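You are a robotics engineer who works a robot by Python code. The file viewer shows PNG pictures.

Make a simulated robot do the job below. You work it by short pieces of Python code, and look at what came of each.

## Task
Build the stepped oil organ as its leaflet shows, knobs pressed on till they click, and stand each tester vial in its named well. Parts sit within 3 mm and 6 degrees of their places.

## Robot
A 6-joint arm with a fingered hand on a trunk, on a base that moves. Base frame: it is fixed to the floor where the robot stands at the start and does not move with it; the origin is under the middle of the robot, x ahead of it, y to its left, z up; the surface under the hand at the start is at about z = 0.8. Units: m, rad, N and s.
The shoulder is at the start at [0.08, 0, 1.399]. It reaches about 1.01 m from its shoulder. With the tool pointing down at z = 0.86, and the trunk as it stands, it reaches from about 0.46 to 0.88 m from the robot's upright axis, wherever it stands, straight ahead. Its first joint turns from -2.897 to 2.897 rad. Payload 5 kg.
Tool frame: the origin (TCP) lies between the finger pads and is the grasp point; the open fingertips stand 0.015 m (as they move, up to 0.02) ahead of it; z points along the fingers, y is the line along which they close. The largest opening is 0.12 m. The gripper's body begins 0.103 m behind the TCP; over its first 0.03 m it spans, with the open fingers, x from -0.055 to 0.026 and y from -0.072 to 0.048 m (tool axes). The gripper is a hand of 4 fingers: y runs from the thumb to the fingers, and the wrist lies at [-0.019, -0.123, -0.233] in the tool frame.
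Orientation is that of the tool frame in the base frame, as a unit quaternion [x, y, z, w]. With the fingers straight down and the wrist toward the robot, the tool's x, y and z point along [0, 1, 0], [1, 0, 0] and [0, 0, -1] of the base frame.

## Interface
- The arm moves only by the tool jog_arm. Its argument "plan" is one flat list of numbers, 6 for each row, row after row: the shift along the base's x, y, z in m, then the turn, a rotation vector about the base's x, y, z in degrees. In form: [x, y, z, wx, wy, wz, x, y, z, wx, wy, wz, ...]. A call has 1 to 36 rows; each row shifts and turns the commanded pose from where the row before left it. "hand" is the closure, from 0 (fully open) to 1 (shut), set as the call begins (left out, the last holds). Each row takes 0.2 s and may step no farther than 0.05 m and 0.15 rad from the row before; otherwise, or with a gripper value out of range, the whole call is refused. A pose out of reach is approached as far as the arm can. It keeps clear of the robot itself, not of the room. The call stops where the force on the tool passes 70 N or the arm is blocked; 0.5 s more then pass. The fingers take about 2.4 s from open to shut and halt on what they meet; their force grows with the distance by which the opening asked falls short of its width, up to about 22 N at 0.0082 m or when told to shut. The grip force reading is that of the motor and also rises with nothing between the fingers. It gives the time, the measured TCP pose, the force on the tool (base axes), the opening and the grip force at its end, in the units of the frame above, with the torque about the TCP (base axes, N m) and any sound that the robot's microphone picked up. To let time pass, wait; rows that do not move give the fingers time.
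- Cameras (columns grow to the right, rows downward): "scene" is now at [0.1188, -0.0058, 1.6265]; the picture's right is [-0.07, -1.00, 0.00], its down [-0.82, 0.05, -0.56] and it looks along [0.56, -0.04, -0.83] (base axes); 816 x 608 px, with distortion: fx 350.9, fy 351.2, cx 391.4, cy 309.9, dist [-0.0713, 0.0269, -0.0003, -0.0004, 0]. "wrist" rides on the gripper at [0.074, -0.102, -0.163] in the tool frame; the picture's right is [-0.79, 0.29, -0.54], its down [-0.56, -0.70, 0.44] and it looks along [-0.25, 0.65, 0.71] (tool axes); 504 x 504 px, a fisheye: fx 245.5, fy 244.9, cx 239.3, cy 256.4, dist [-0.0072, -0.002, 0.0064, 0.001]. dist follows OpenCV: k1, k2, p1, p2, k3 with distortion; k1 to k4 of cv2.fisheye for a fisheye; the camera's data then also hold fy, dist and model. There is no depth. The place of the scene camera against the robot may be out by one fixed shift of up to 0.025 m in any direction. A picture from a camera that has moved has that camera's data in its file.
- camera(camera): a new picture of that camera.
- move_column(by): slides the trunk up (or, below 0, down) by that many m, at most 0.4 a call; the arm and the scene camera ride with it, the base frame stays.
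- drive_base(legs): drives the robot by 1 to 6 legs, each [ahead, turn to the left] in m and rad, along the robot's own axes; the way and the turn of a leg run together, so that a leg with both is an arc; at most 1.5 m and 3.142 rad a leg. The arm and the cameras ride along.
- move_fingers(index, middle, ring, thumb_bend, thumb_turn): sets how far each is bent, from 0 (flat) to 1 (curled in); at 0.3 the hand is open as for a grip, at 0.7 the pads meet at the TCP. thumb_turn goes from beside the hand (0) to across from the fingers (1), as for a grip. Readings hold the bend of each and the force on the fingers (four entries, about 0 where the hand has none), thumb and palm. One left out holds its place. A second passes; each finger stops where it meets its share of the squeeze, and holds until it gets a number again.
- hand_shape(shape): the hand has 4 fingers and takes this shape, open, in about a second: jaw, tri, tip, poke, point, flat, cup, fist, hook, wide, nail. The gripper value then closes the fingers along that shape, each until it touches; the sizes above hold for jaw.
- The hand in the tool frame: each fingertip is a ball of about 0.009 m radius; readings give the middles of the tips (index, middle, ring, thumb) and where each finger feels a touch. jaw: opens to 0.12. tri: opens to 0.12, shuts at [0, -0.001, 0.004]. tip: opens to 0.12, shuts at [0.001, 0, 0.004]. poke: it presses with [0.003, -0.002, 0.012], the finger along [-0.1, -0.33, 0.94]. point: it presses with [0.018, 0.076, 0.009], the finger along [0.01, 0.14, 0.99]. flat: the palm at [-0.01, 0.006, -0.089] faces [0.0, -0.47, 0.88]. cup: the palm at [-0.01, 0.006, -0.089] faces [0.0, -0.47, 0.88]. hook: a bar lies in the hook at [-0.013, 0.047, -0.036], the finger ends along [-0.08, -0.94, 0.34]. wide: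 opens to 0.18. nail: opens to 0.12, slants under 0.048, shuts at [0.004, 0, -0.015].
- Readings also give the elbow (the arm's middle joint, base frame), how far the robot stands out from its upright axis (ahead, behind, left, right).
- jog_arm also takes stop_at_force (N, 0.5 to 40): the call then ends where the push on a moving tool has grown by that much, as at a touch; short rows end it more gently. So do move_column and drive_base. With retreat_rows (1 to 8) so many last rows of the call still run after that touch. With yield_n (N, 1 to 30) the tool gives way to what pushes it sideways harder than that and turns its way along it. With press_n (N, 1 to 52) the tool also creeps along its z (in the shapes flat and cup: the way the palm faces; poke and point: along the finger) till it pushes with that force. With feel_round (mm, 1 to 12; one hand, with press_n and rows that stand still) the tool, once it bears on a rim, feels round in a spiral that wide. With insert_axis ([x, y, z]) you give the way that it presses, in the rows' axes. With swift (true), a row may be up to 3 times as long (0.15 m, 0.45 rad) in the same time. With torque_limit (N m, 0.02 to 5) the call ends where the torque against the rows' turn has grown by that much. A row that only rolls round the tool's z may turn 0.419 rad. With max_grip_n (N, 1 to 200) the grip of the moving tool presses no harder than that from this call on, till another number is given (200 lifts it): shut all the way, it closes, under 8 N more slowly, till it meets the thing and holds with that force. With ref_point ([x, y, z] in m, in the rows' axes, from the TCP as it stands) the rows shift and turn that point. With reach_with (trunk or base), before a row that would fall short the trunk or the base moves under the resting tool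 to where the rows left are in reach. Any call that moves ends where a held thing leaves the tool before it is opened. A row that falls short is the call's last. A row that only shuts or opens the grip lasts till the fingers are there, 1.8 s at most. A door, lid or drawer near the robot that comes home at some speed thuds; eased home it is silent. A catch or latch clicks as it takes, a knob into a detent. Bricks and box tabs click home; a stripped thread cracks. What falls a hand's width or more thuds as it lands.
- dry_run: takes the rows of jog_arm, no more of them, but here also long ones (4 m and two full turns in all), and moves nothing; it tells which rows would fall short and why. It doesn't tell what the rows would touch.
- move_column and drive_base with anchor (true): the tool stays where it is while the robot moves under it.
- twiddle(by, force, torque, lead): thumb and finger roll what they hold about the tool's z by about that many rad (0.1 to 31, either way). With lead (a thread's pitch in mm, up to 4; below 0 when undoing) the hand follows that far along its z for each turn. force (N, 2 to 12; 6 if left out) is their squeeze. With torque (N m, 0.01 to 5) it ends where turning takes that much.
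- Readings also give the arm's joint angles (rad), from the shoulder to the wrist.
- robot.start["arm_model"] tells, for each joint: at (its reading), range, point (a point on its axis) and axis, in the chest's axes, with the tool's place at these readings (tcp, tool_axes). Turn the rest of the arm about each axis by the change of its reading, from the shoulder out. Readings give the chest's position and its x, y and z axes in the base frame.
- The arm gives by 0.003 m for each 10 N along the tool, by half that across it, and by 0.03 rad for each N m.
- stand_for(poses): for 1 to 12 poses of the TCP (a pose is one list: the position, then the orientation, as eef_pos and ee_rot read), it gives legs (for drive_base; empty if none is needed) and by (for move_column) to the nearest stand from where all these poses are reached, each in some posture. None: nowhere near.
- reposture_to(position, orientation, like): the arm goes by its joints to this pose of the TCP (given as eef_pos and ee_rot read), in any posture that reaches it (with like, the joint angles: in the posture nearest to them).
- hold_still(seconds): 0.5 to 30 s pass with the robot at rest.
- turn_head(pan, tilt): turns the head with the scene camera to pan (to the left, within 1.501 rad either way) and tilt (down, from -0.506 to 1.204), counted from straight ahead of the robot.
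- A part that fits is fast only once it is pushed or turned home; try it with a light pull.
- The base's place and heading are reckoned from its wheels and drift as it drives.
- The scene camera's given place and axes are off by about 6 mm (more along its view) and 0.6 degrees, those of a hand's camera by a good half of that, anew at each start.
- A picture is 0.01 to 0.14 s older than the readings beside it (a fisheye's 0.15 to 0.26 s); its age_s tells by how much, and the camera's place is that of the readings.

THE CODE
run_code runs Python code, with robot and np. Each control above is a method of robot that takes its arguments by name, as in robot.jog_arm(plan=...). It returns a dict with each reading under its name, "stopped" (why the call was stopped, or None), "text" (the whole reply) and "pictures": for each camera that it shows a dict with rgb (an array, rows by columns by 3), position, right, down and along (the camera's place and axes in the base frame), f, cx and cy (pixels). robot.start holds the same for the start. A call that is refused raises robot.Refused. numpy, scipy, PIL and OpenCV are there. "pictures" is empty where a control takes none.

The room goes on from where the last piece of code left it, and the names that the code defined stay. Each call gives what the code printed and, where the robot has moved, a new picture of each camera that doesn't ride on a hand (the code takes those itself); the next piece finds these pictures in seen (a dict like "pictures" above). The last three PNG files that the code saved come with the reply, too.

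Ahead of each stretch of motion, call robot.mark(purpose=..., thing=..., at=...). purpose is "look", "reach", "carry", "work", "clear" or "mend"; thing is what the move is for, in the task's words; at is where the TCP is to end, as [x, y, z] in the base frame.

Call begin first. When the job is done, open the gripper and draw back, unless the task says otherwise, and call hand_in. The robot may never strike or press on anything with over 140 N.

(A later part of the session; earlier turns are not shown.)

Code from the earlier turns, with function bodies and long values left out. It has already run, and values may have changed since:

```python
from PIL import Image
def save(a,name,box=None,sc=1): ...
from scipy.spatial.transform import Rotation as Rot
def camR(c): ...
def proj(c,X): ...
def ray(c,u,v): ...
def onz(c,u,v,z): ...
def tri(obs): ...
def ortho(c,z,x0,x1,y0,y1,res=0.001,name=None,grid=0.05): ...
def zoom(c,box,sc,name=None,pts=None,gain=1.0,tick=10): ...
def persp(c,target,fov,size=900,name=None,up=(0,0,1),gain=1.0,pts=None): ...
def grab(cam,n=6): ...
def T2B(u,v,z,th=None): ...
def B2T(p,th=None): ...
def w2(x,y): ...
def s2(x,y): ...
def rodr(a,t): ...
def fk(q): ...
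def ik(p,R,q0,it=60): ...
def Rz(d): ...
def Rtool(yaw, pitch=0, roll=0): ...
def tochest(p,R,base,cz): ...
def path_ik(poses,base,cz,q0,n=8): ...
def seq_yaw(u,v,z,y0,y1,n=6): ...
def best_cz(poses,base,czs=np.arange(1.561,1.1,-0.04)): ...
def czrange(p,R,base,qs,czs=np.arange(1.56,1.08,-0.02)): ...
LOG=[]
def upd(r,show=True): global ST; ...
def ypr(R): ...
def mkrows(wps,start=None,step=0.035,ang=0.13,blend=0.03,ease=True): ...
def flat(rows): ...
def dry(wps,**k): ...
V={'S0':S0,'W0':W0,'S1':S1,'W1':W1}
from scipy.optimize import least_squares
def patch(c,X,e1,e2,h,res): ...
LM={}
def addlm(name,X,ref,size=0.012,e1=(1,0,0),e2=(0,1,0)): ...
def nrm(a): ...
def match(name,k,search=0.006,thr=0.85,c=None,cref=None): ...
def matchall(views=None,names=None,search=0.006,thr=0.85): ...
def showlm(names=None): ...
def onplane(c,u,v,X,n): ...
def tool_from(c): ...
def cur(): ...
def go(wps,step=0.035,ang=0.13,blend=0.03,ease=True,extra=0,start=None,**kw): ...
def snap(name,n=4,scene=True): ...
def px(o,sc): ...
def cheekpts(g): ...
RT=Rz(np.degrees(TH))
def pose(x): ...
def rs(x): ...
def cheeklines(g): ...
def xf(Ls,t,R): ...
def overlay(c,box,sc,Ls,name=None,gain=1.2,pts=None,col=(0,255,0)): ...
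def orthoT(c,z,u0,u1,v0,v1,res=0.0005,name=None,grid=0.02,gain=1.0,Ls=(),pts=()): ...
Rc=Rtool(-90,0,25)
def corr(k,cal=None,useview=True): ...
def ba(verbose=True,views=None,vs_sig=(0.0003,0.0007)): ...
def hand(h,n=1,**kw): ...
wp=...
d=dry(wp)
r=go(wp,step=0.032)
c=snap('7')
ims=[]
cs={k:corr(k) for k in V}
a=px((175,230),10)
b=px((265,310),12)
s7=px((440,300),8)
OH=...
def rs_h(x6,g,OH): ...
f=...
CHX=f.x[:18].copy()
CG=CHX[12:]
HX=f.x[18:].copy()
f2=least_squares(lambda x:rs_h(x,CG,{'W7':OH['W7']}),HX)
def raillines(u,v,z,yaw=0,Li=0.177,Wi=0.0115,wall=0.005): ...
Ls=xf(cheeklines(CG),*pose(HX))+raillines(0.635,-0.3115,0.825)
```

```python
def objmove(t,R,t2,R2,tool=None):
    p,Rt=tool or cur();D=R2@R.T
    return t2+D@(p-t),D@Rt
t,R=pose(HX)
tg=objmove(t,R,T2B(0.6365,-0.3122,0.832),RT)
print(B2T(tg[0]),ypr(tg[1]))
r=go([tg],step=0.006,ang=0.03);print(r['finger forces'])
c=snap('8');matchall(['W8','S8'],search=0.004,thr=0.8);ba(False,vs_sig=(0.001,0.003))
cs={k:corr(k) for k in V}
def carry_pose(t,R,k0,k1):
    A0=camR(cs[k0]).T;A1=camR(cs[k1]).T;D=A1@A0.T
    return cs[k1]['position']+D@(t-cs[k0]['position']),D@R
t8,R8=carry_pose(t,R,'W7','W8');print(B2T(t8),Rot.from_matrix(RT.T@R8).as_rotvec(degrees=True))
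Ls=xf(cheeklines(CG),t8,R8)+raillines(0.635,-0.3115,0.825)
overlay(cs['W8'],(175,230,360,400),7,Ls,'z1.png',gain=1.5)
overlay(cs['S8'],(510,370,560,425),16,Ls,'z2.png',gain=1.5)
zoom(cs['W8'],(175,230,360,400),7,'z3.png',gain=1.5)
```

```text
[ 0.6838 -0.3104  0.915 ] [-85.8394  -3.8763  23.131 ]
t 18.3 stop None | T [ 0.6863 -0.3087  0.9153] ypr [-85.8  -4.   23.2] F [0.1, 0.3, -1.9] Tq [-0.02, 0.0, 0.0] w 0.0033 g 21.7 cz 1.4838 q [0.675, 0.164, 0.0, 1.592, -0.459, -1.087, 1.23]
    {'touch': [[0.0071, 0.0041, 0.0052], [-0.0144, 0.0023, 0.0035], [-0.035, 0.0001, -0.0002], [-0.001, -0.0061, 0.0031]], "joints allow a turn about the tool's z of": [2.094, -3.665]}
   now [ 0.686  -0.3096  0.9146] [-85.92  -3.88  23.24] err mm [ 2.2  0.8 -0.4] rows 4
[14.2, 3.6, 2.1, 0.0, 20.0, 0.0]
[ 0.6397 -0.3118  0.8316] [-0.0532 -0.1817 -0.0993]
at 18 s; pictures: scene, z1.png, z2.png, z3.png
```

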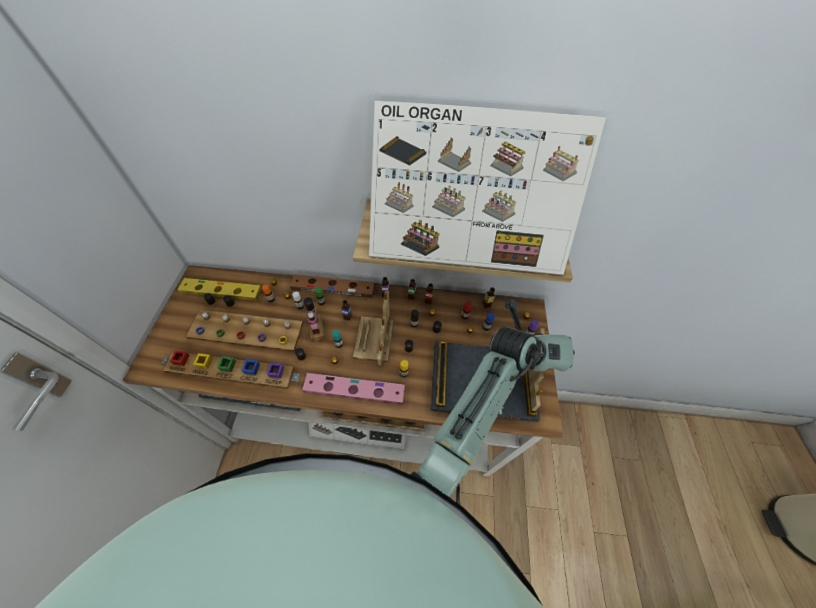

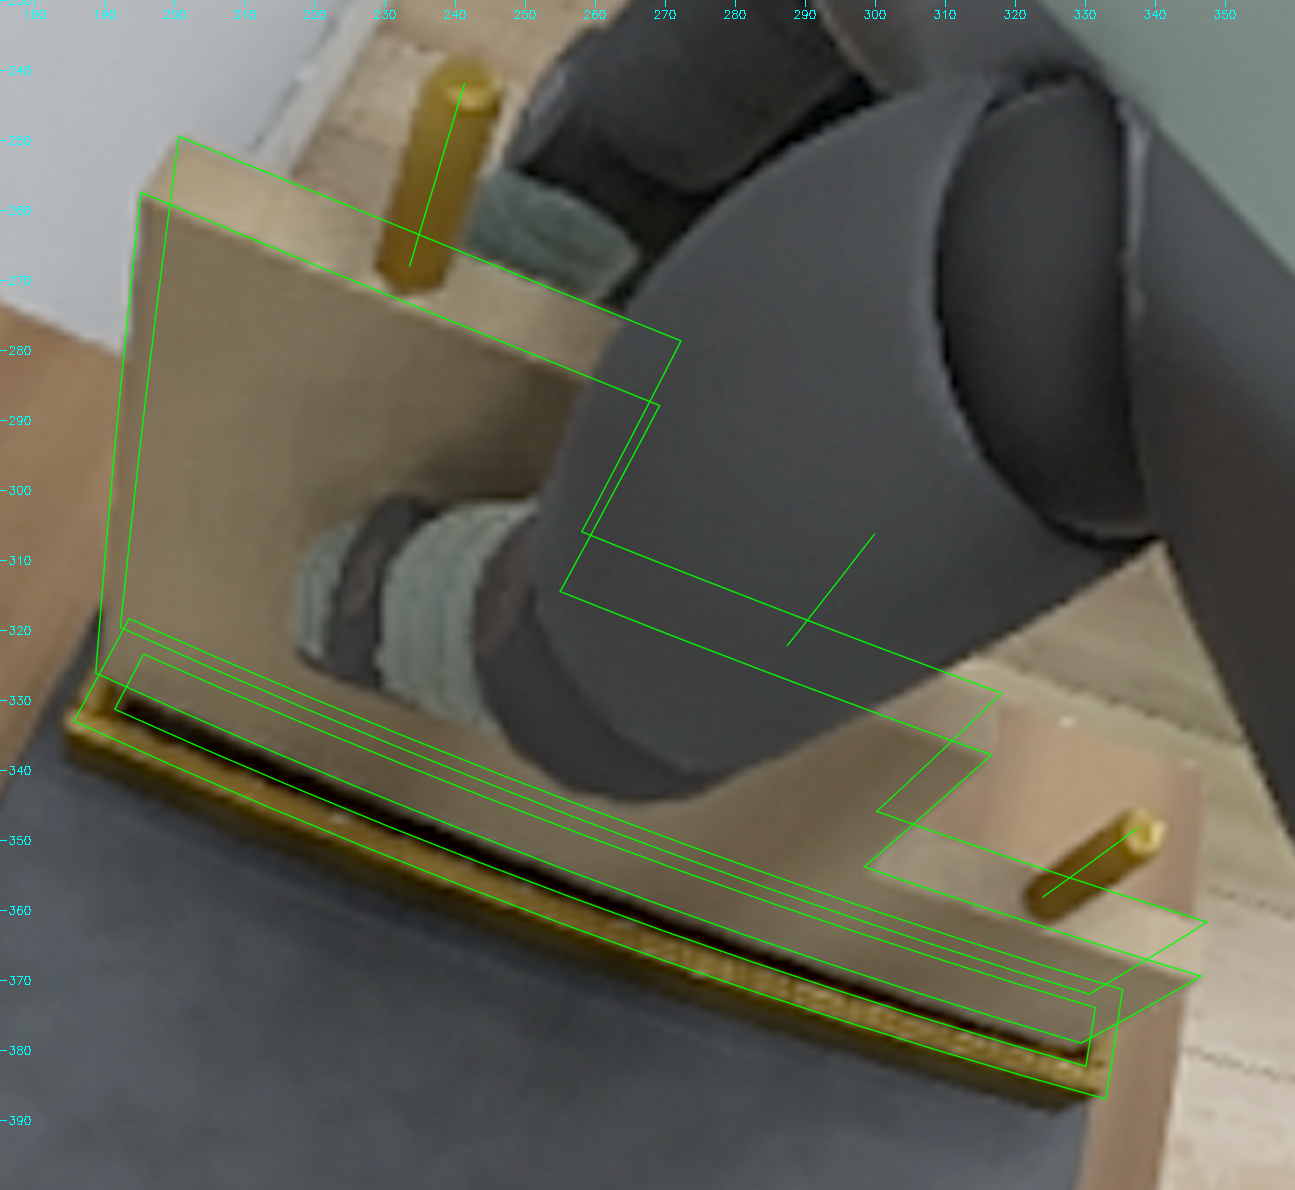

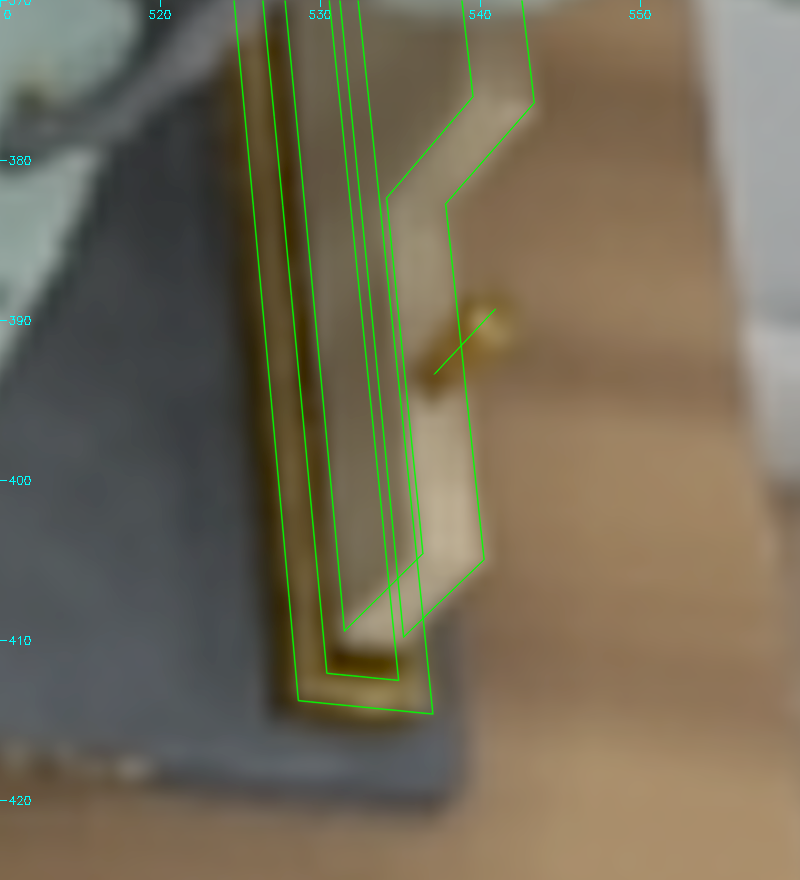

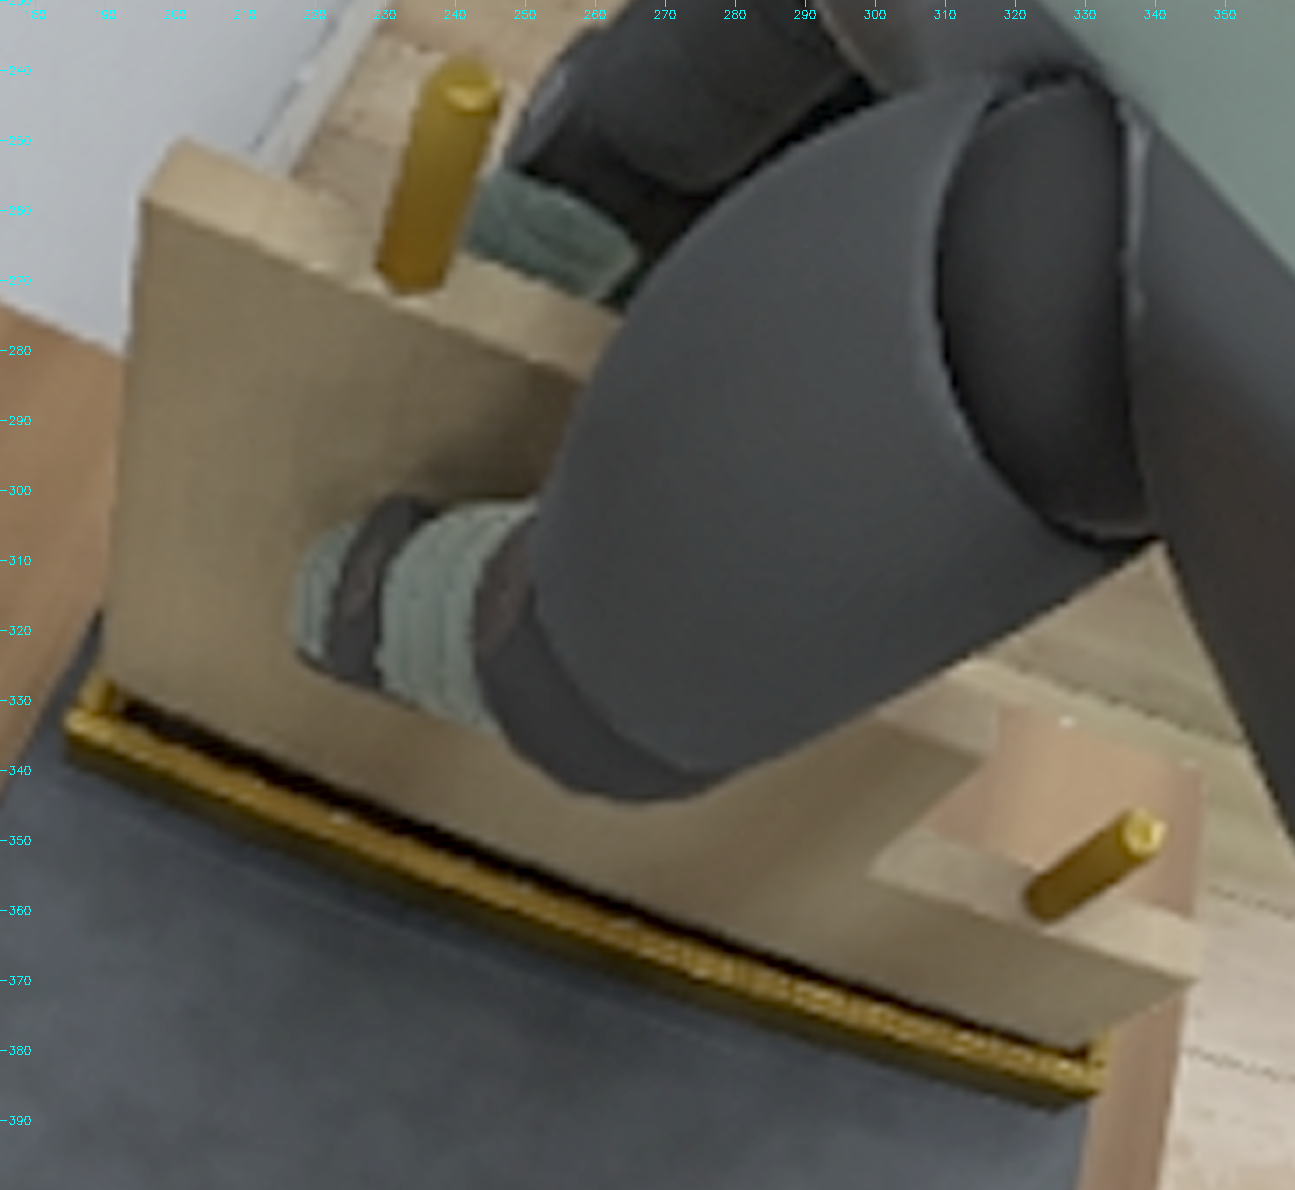

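```python
def dT(du,dv,dz): return T2B(du,dv,0)+np.array([0,0,dz])
def jog(rows,**kw):
    rows=np.array(rows,float)
    if rows.shape[1]==3: rows=np.hstack([rows,np.zeros_like(rows)])
    rows=np.hstack([rows[:,:3]@RT.T,rows[:,3:]@RT.T])
    p0,_=cur();r=upd(robot.jog_arm(plan=flat(rows),**kw));p,R=cur();LOG[-1]['camtool']=(p,R)
    print('   now',B2T(p),ypr(R).round(2),'moved',(B2T(p-p0)*1000).round(1),'F_T',B2T(r.get('mean force',r['ft_force'])).round(1),'ff',r['finger forces']);return r
P8=cur()
r=jog([[-0.002,0,-0.001],[-0.001,0,-0.002]])
def objnow(t,R,P0):
    p,Rt=cur();D=Rt@P0[1].T;return p+D@(t-P0[0]),D@R
def showobj(t,R): print('obj',B2T(t),Rot.from_matrix(RT.T@R).as_rotvec(degrees=True).round(2))
showobj(*objnow(t8,R8,P8))
```

```text
t 19.0 stop None | T [ 0.6821 -0.3085  0.9117] ypr [-85.8  -4.   23.2] F [-0.4, 0.2, 0.0] Tq [-0.04, 0.04, 0.0] w 0.0033 g 22.0 cz 1.4838 q [0.679, 0.155, 0.0, 1.595, -0.459, -1.082, 1.232]
    {'touch': [[0.007, 0.0039, 0.0049], [-0.0142, 0.0028, 0.0038], [-0.0349, 0.0015, -0.0007], [-0.0016, -0.0066, 0.0037]], "joints allow a turn about the tool's z of": [2.094, -3.665]}
   now [ 0.6822 -0.3096  0.9122] [-85.97  -3.83  23.29] moved [-3.9  0.  -2.4] F_T [-0.4  0.1  0. ] ff [14.1, 3.8, 2.3, 0.0, 20.1, 0.1]
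obj [ 0.6359 -0.3117  0.8291] [-0.01 -0.23 -0.14]
at 19 s; pictures: scene
```

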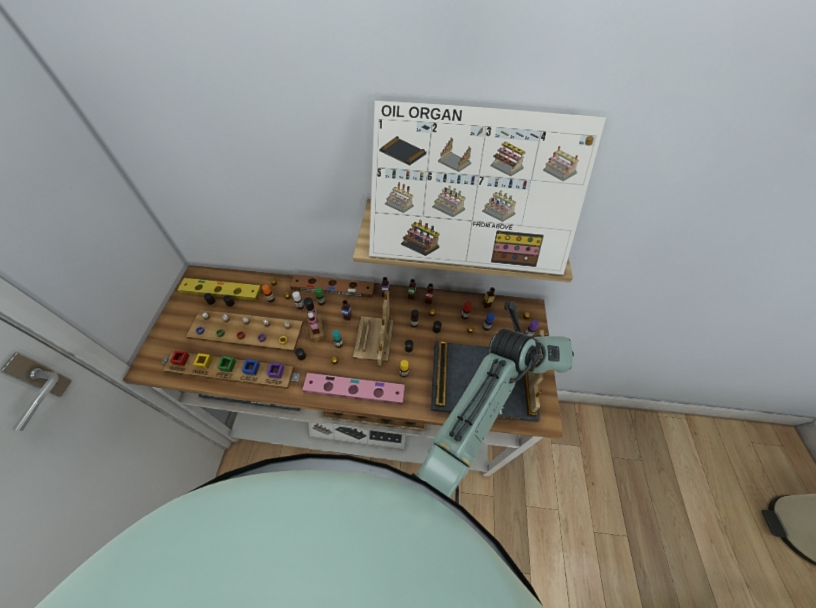

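```python
r=jog([[0,0,-0.002]]*12,stop_at_force=4)
showobj(*objnow(t8,R8,P8))
c=snap('9');zoom(V['W9'],(175,230,360,400),7,'z3.png',gain=1.5)
```

```text
t 20.5 stop stopped in row 5: the force on the tool changed by as much as was asked; the commanded pose now lies on the row's line, as far along as the tool got | T [ 0.6837 -0.3092  0.9074] ypr [-86.   -3.7  23.1] F [1.8, 0.0, 0.9] Tq [0.07, 0.04, 0.01] w 0.0033 g 22.0 cz 1.4838 q [0.677, 0.161, 0.0, 1.578, -0.461, -1.07, 1.237]
    {'touch': [[0.0076, 0.0042, 0.0044], [-0.0148, 0.0036, 0.004], [-0.0348, 0.0005, 0.0002], [0.0001, -0.0059, 0.0039]], "joints allow a turn about the tool's z of": [2.094, -3.665], 'stopped in row 5': "the force on the tool changed by as much as was asked; the commanded pose now lies on the row's line, as far along as the tool got"}
   now [ 0.6816 -0.3097  0.9079] [-85.89  -3.84  23.06] moved [-0.5 -0.1 -4.4] F_T [1.8 0.3 0.9] ff [14.0, 3.8, 2.4, 0.1, 20.6, 0.0]
obj [ 0.635  -0.3119  0.825 ] [-0.03 -0.01 -0.05]
at 20 s; pictures: scene, z3.png
```

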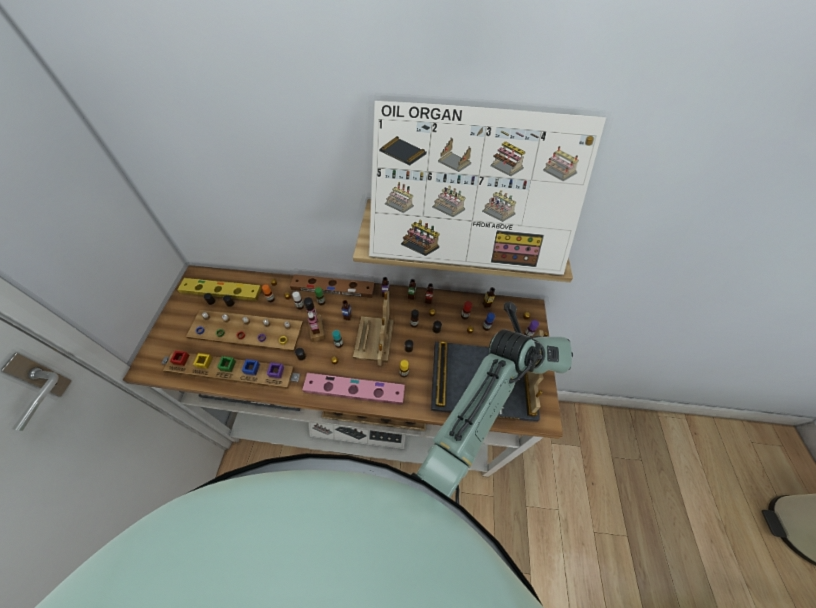

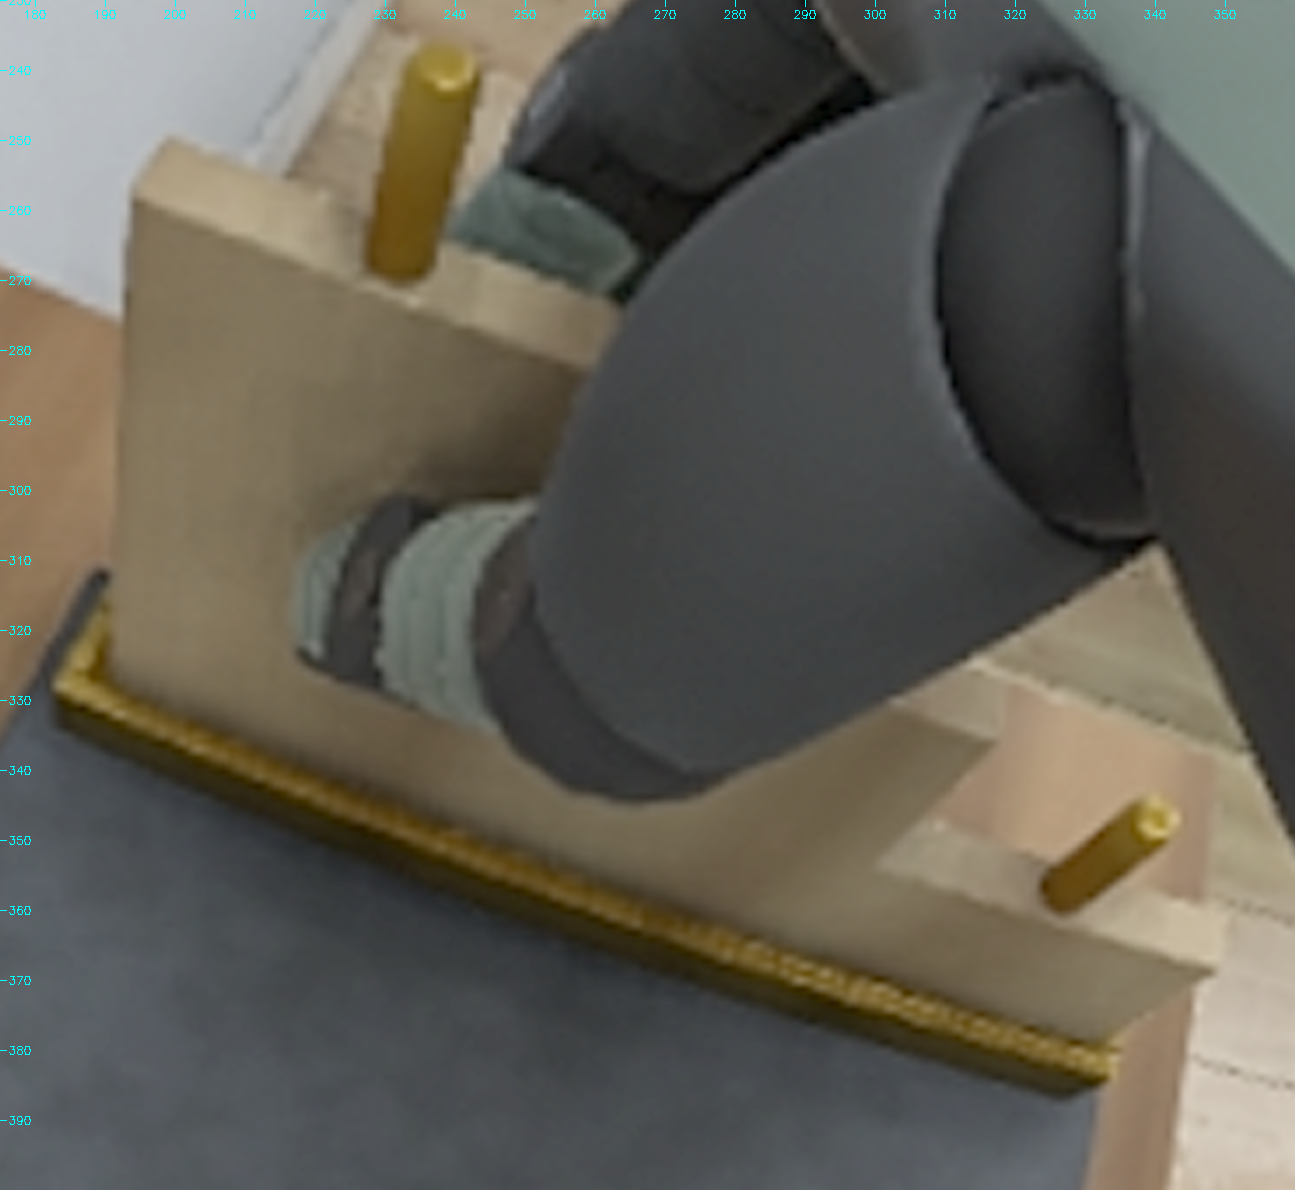

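```python
r=jog([[0.0013,0,0],[0.0004,0,-0.001]]+[[0,0,-0.002]]*10,stop_at_force=5)
showobj(*objnow(t8,R8,P8))
c=snap('10');zoom(V['W10'],(175,230,360,400),7,'z3.png',gain=1.5)
```

```text
t 22.9 stop stopped in row 9: the force on the tool changed by as much as was asked; the commanded pose now lies on the row's line, as far along as the tool got | T [ 0.6835 -0.3101  0.8962] ypr [-86.   -3.7  23.3] F [-2.7, 0.4, 1.1] Tq [0.04, 0.01, -0.04] w 0.003 g 22.0 cz 1.4835 q [0.677, 0.159, 0.0, 1.546, -0.469, -1.044, 1.255]
    {'touch': [[0.0098, 0.0044, 0.0044], [-0.0146, 0.0018, 0.0042], [-0.0354, 0.0007, 0.0004], [-0.0001, -0.0078, 0.0036]], "joints allow a turn about the tool's z of": [2.094, -3.665], 'stopped in row 9': "the force on the tool changed by as much as was asked; the commanded pose now lies on the row's line, as far along as the tool got"}
   now [ 0.6831 -0.3098  0.898 ] [-86.03  -3.87  23.23] moved [ 1.4 -0.1 -9.9] F_T [-2.7 -0.1  1.1] ff [15.6, 3.6, 2.4, 0.1, 21.9, 0.0]
obj [ 0.6367 -0.3119  0.815 ] [-0.05 -0.17 -0.21]
at 23 s; pictures: scene, z3.png
```

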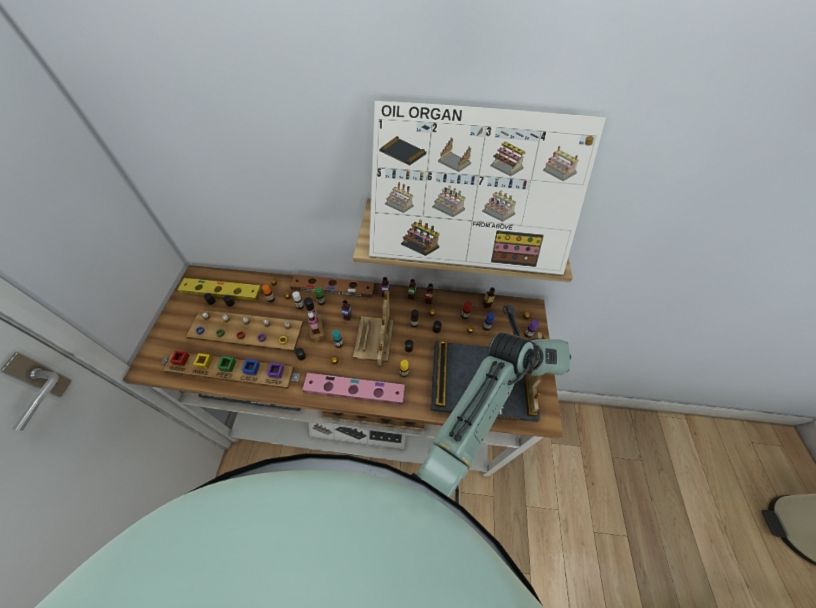

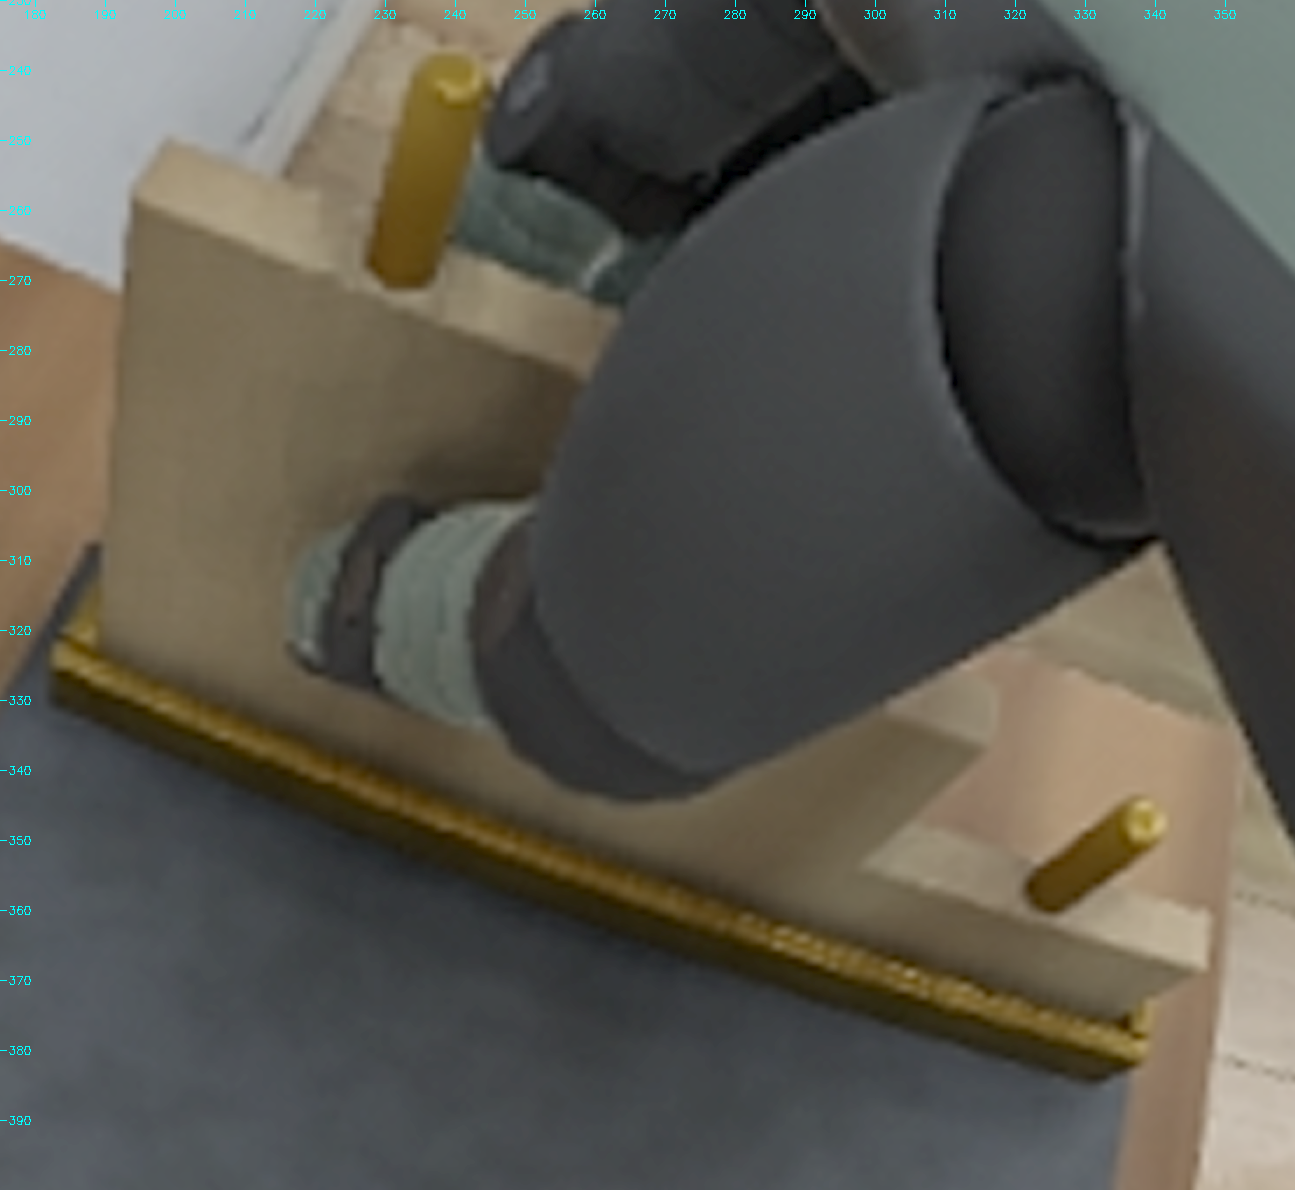

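```python
robot.mark(purpose='work',thing='side cheek home into the right rail',at=list(T2B(0.682,-0.31,0.893)))
r=jog([[-0.001,0,-0.0005]]+[[0,0,-0.0015]]*5,stop_at_force=8)
showobj(*objnow(t8,R8,P8));print(r['text'][:400])
c=snap('11');zoom(V['W11'],(175,230,360,400),7,'z3.png',gain=1.5)
```

```text
t 24.6 stop stopped in row 6: the force on the tool changed by as much as was asked; the commanded pose now lies on the row's line, as far along as the tool got | T [ 0.6837 -0.3104  0.8963] ypr [-85.7  -4.   23.7] F [0.2, -0.3, 1.7] Tq [0.03, -0.04, 0.06] w 0.003 g 22.5 cz 1.4834 q [0.681, 0.154, 0.0, 1.55, -0.466, -1.03, 1.255]
    {'touch': [[0.0058, 0.0034, 0.0039], [-0.0142, 0.0023, 0.0042], [-0.0342, 0.0007, 0.0002], [-0.0007, -0.007, 0.0035]], "joints allow a turn about the tool's z of": [2.094, -3.665], 'stopped in row 6': "the force on the tool changed by as much as was asked; the commanded pose now lies on the row's line, as far along as the tool got"}
   now [ 0.6829 -0.3095  0.8978] [-85.71  -4.    23.81] moved [-0.2  0.3 -0.2] F_T [ 0.3 -0.3  1.7] ff [15.0, 3.3, 2.7, 0.0, 21.3, 0.0]
obj [ 0.6374 -0.3119  0.8143] [-0.12 -0.76  0.06]
time_s: 24.6
eef_pos: [0.6164, -0.4287, 0.8963]
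ee_rot: [0.976, -0.059, 0.203, 0.045]
ft_force: [0.2, -0.3, 1.7]
wrist_torque: [0.03, -0.04, 0.06]
gripper_width: 0.003
gripper_force: 22.5
shape: jaw
bend: [0.7, 0.7, 0.7, 0.68, 1.0]
finger forces: [15.0, 3.3, 2.7, 0.0, 21.3, 0.0]
fingertips: [[0.0059, 0.0099, 0.0051], [-0.0148, 0.0085, 0.0036], [-0.036, 0.0082, -0.0006], [0.0004, -0.0135, 0.0031]]
at 25 s; pictures: scene, z3.png
```

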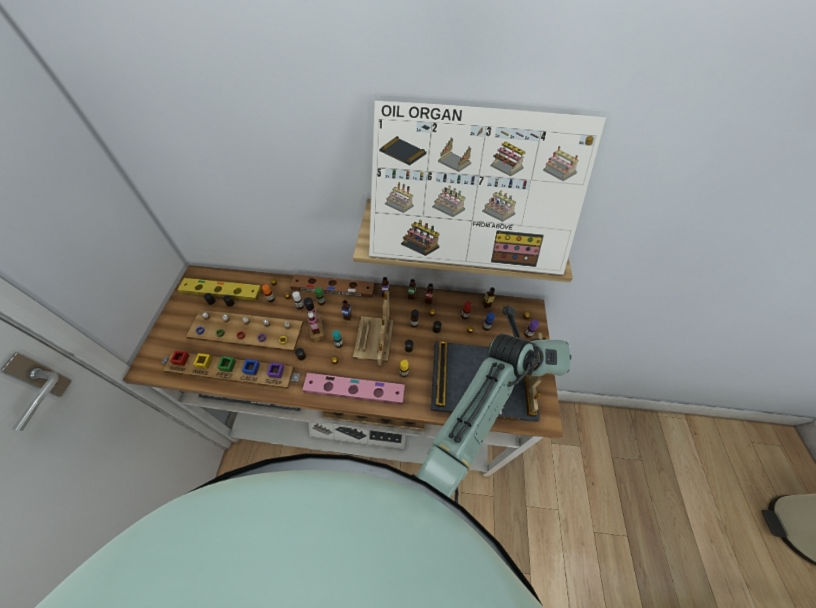

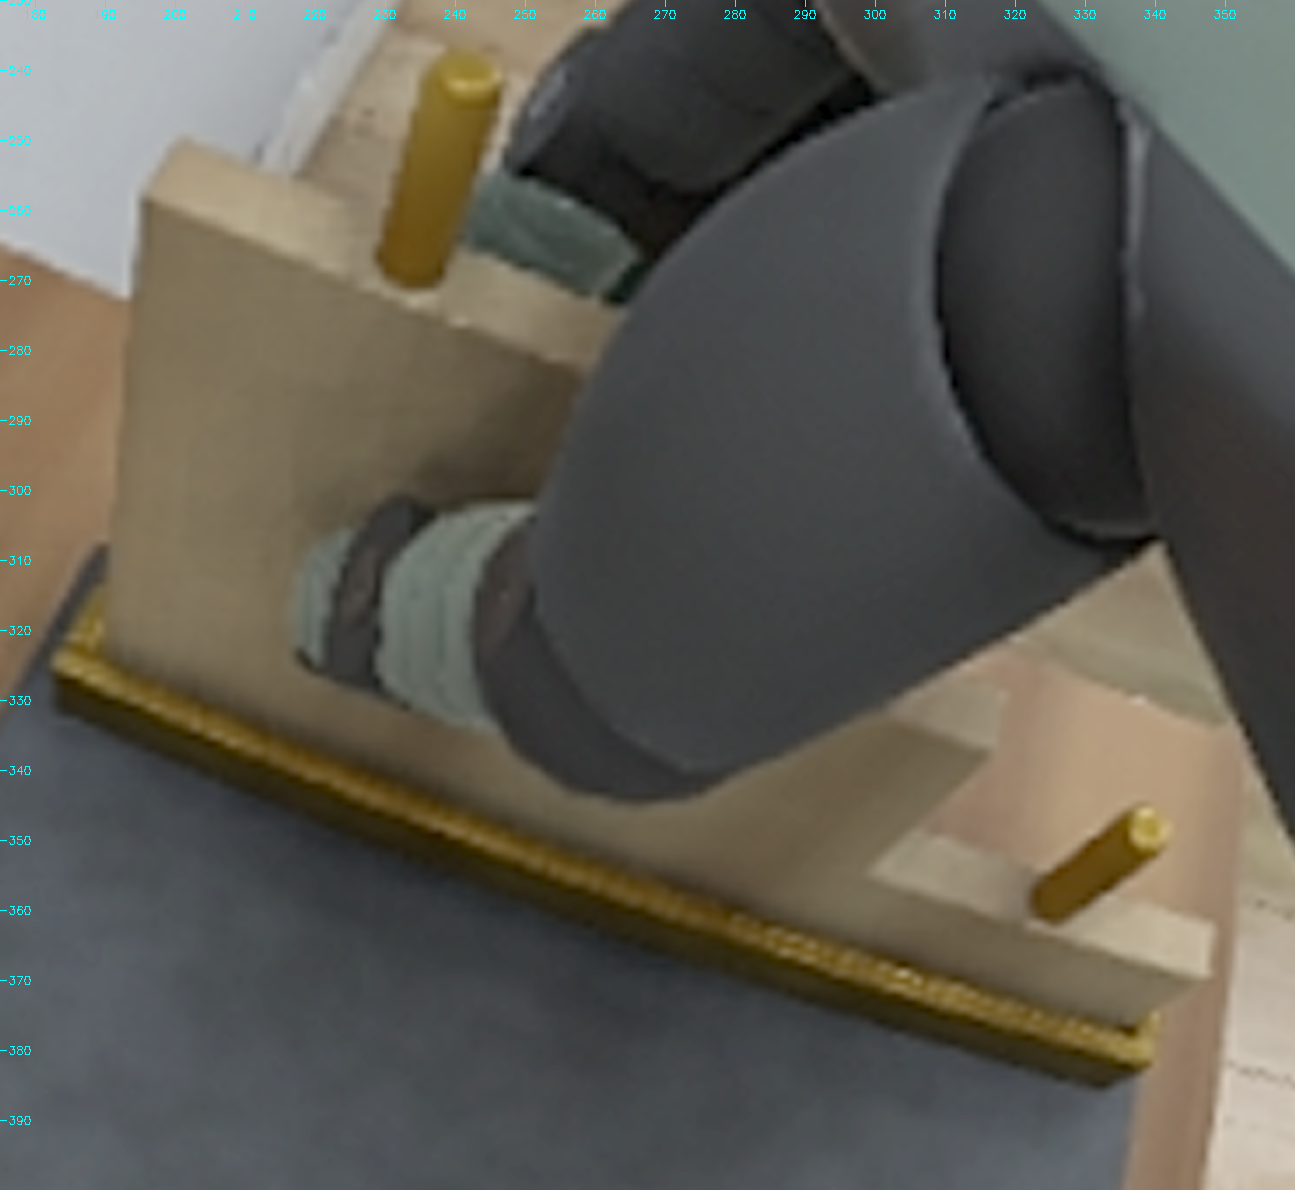

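```python
matchall(['W9','S9','W10','S10','W11','S11'],search=0.004,thr=0.8);ba(False,vs_sig=(0.001,0.003));showlm(['fr_F','fr_O','fr_T','railR_f','railL_f'])
cs={k:corr(k) for k in V}
zb=LM['fr_O']['X'][2]
Ls=raillines(0.636,-0.3115,0.8255,Li=0.179)[4:]+raillines(0.636,-0.3115,zb,Li=0.179)[4:]
overlay(cs['W11'],(175,290,360,400),8,Ls,'z1.png',gain=1.6)
overlay(cs['S11'],(510,370,560,425),16,Ls,'z2.png',gain=1.5)
zoom(V['W11'],(175,305,215,345),20,'z3.png',gain=1.8)
```

```text
fr_F [ 0.5493 -0.1487  0.8118] [1.  1.1 2.6] 11 max 0.09 W2
fr_O [ 0.5505 -0.1887  0.8117] [1.  1.1 2.6] 15 max 0.16 W2
fr_T [ 0.5505 -0.2261  0.8115] [1.  1.1 2.6] 16 max 0.54 W4
railR_f [ 0.5439 -0.3104  0.8258] [1.7 2.1 4.7] 7 max 0.08 S2
railL_f [ 0.5431 -0.0737  0.8278] [1.6 1.2 4.4] 12 max 0.17 S1
at 25 s; pictures: z1.png, z2.png, z3.png
```

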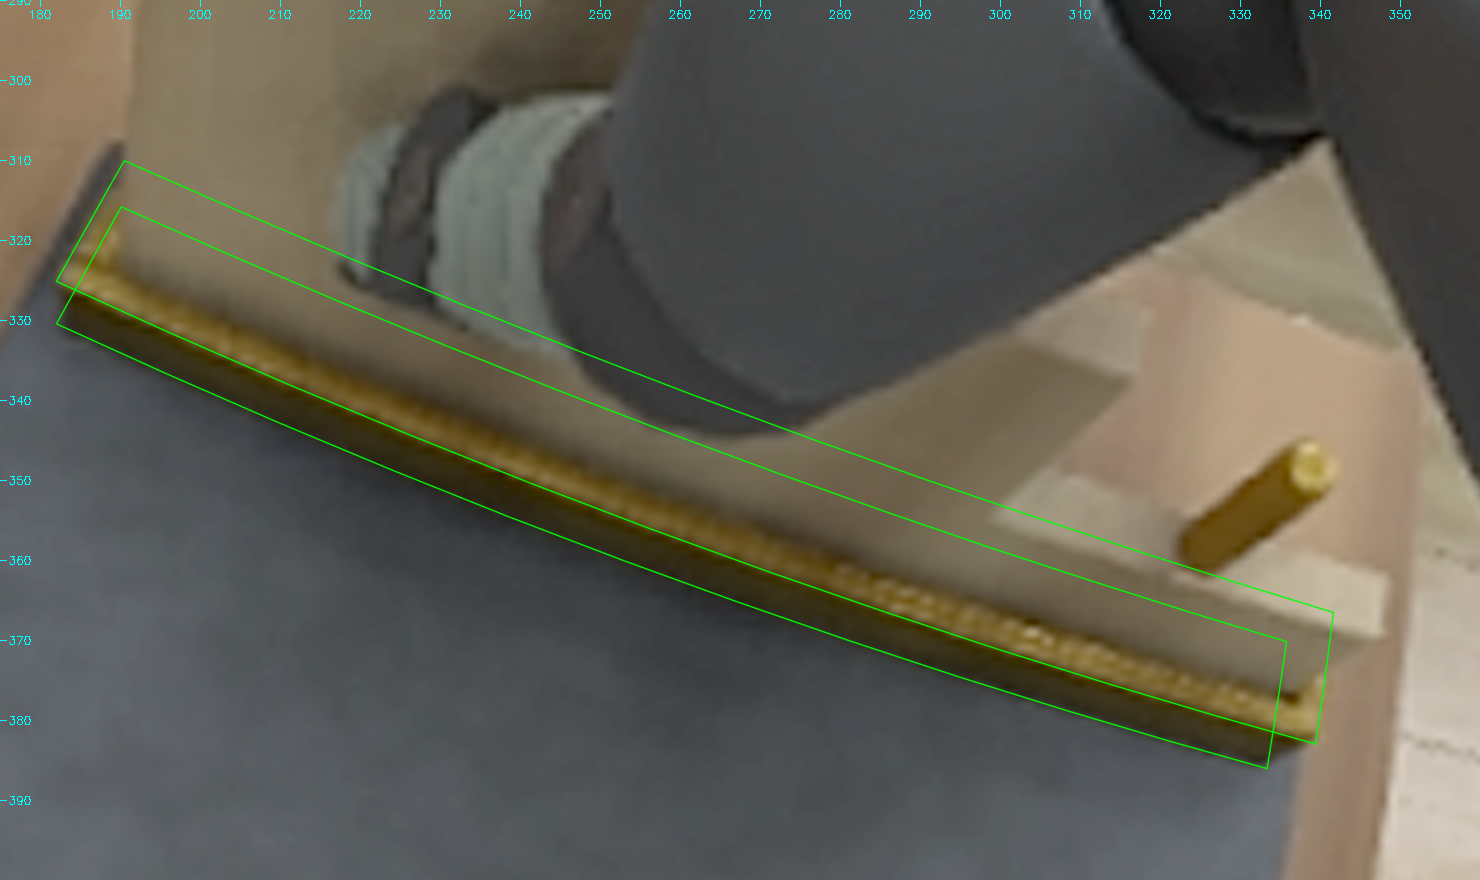

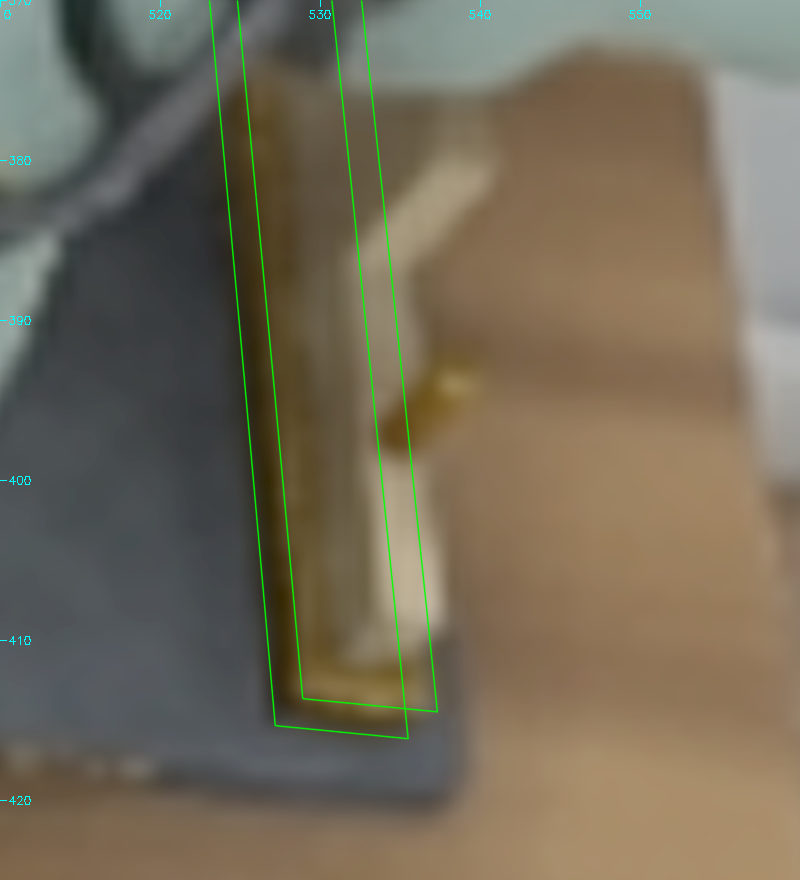

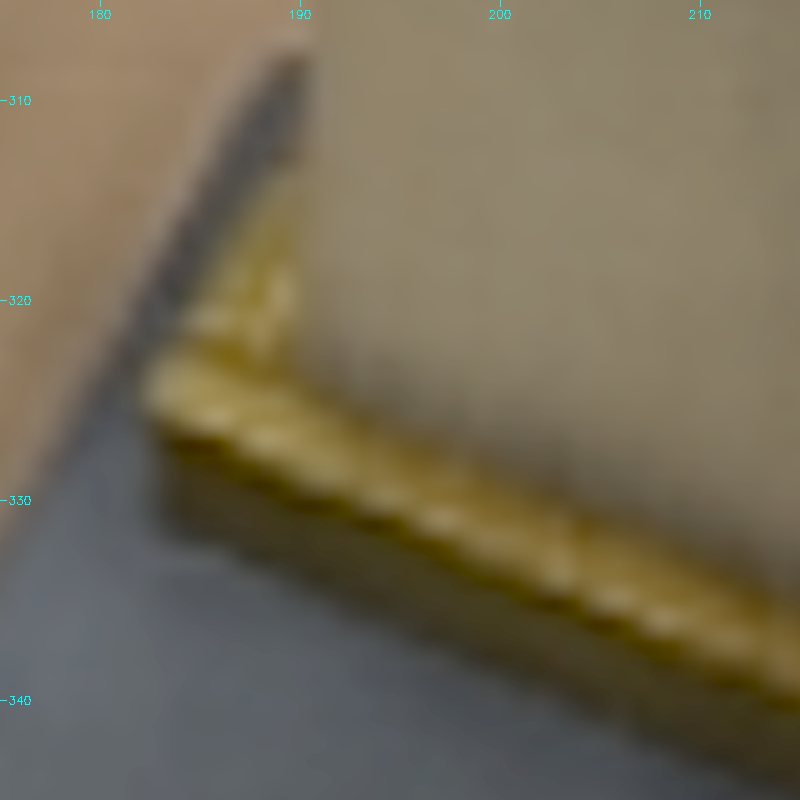

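```python
f=least_squares(rs,CHX,loss='soft_l1',f_scale=0.5);print(f.x)
X,e=tri([(cs['W2'],161.5,150.5),(cs['W3'],194,134.5),(cs['W0'],262.8,113.2)]);print('wall shelf corner',B2T(X),e)
robot.mark(purpose='clear',thing='side cheek in the right rail',at=list(T2B(0.645,-0.31,0.98)))
r=hand(0.70)
p,R=cur()
robot.mark(purpose='reach',thing='second stepped side cheek',at=list(T2B(0.774,0.097,0.882)))
wp=[(T2B(0.672,-0.310,0.93),R),(T2B(0.645,-0.308,0.995),Rc),(T2B(0.645,-0.2,1.0),Rc),(T2B(0.675,0.085,1.0),Rc),(T2B(0.71,0.097,0.98),Rc),(T2B(0.742,0.097,0.945),Rc)]
d=dry(wp)
assert 'every row' in d['text']
r=go(wp,step=0.035,blend=0.02)
c=snap('12');save(c['rgb'],'w.png',None,2)
matchall(['W12','S12'],search=0.005,thr=0.8);ba(vs_sig=(0.001,0.003));cs={k:corr(k) for k in V}
f=least_squares(rs,CHX,loss='soft_l1',f_scale=0.5);print(f.x)
overlay(cs['W12'],(150,200,330,380),7,xf(cheeklines(f.x[12:]),*pose(f.x[6:12])),'z1.png',gain=1.4)
```

```text
[ 0.7339  0.1597  0.8062  0.0105 -0.003  -0.0022  0.7333  0.0986  0.806   0.0016  0.0017 -0.008   0.0584  0.0338  0.0406  0.0094  0.0264  0.0006]
wall shelf corner [0.7455 0.1631 1.1285] [array([ 1.04, -2.31]), array([0.38, 0.68]), array([-0.96,  0.33])]
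t 26.1 stop None | T [ 0.6833 -0.3115  0.8961] ypr [-85.8  -4.   23.2] F [0.2, -0.9, 0.7] Tq [0.01, 0.01, 0.01] w 0.0342 g 0.1 cz 1.4835 q [0.681, 0.155, 0.0, 1.548, -0.471, -1.037, 1.251]
    {'mean force': [0.16, 0.19, 0.99], "joints allow a turn about the tool's z of": [2.094, -3.665]}
   now [ 0.6833 -0.3097  0.8977] [-85.72  -4.05  23.16] ff [0.1, 0.0, 0.0, 0.0, 0.1, 0.0] tips [[0.0074, 0.027, 0.0047], [-0.0146, 0.027, 0.0051], [-0.0361, 0.0275, 0.0002], [0.0005, -0.0281, 0.0043]] bend [0.58, 0.58, 0.58, 0.59, 1.0]
18 every row is in reach
fingertips at the last pose, as now bent (base frame): [[0.752, -0.067, 0.942], [0.731, -0.063, 0.933], [0.71, -0.059, 0.928], [0.754, -0.012, 0.94]]
t 30.1 stop None | T [0.744  0.0968 0.9432] ypr [-90.3  -0.3  25.1] F [1.1, -0.6, -0.2] Tq [0.02, 0.03, 0.0] w 0.0345 g 0.1 cz 1.484 q [-0.216, 0.281, 0.0, 1.525, -0.766, -1.669, 1.988]
    {"joints allow a turn about the tool's z of": [1.047, -4.538]}
   now [0.7432 0.0972 0.9427] [-90.25  -0.24  25.09] err mm [ 1.2  0.2 -2.3] rows 18
W [ 0.6  3.4 -0.9 -7.6 -3.  -1.9 -1.7  0.6 -2.8  0.5 -0.3] sd [1.1 1.3 2.1 2.  2.2 2.1 1.9 0.4 1.5 1.2 1. ]
S [22.7 -1.2  8.6 -3.  -3.1  1.6  2.1 -0.4  1.   2.5 -0.6] sd [1.8 1.7 3.6 2.6 2.8 2.2 3.1 0.6 2.7 2.8 2.2]
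{0: array([-2.1,  0.4, -2.4]), 1: array([0., 0., 0.])}
{'W6': (11, 0.07), 'S6': (34, 0.03), 'W7': (3, 0.04), 'S7': (44, 0.05), 'W8': (2, 0.1), 'S8': (44, 0.04), 'W9': (2, 0.03), 'S9': (44, 0.04), 'W10': (2, 0.05), 'S10': (44, 0.04), 'W11': (2, 0.04), 'S11': (44, 0.05), 'W12': (4, 0.16), 'S12': (36, 0.04)}
[ 0.7341  0.1595  0.8064  0.0102 -0.0031 -0.0026  0.7334  0.0984  0.8062  0.0013  0.0016 -0.0083  0.0584  0.0338  0.0406  0.0094  0.0264  0.0006]
at 30 s; pictures: scene, w.png, z1.png
```

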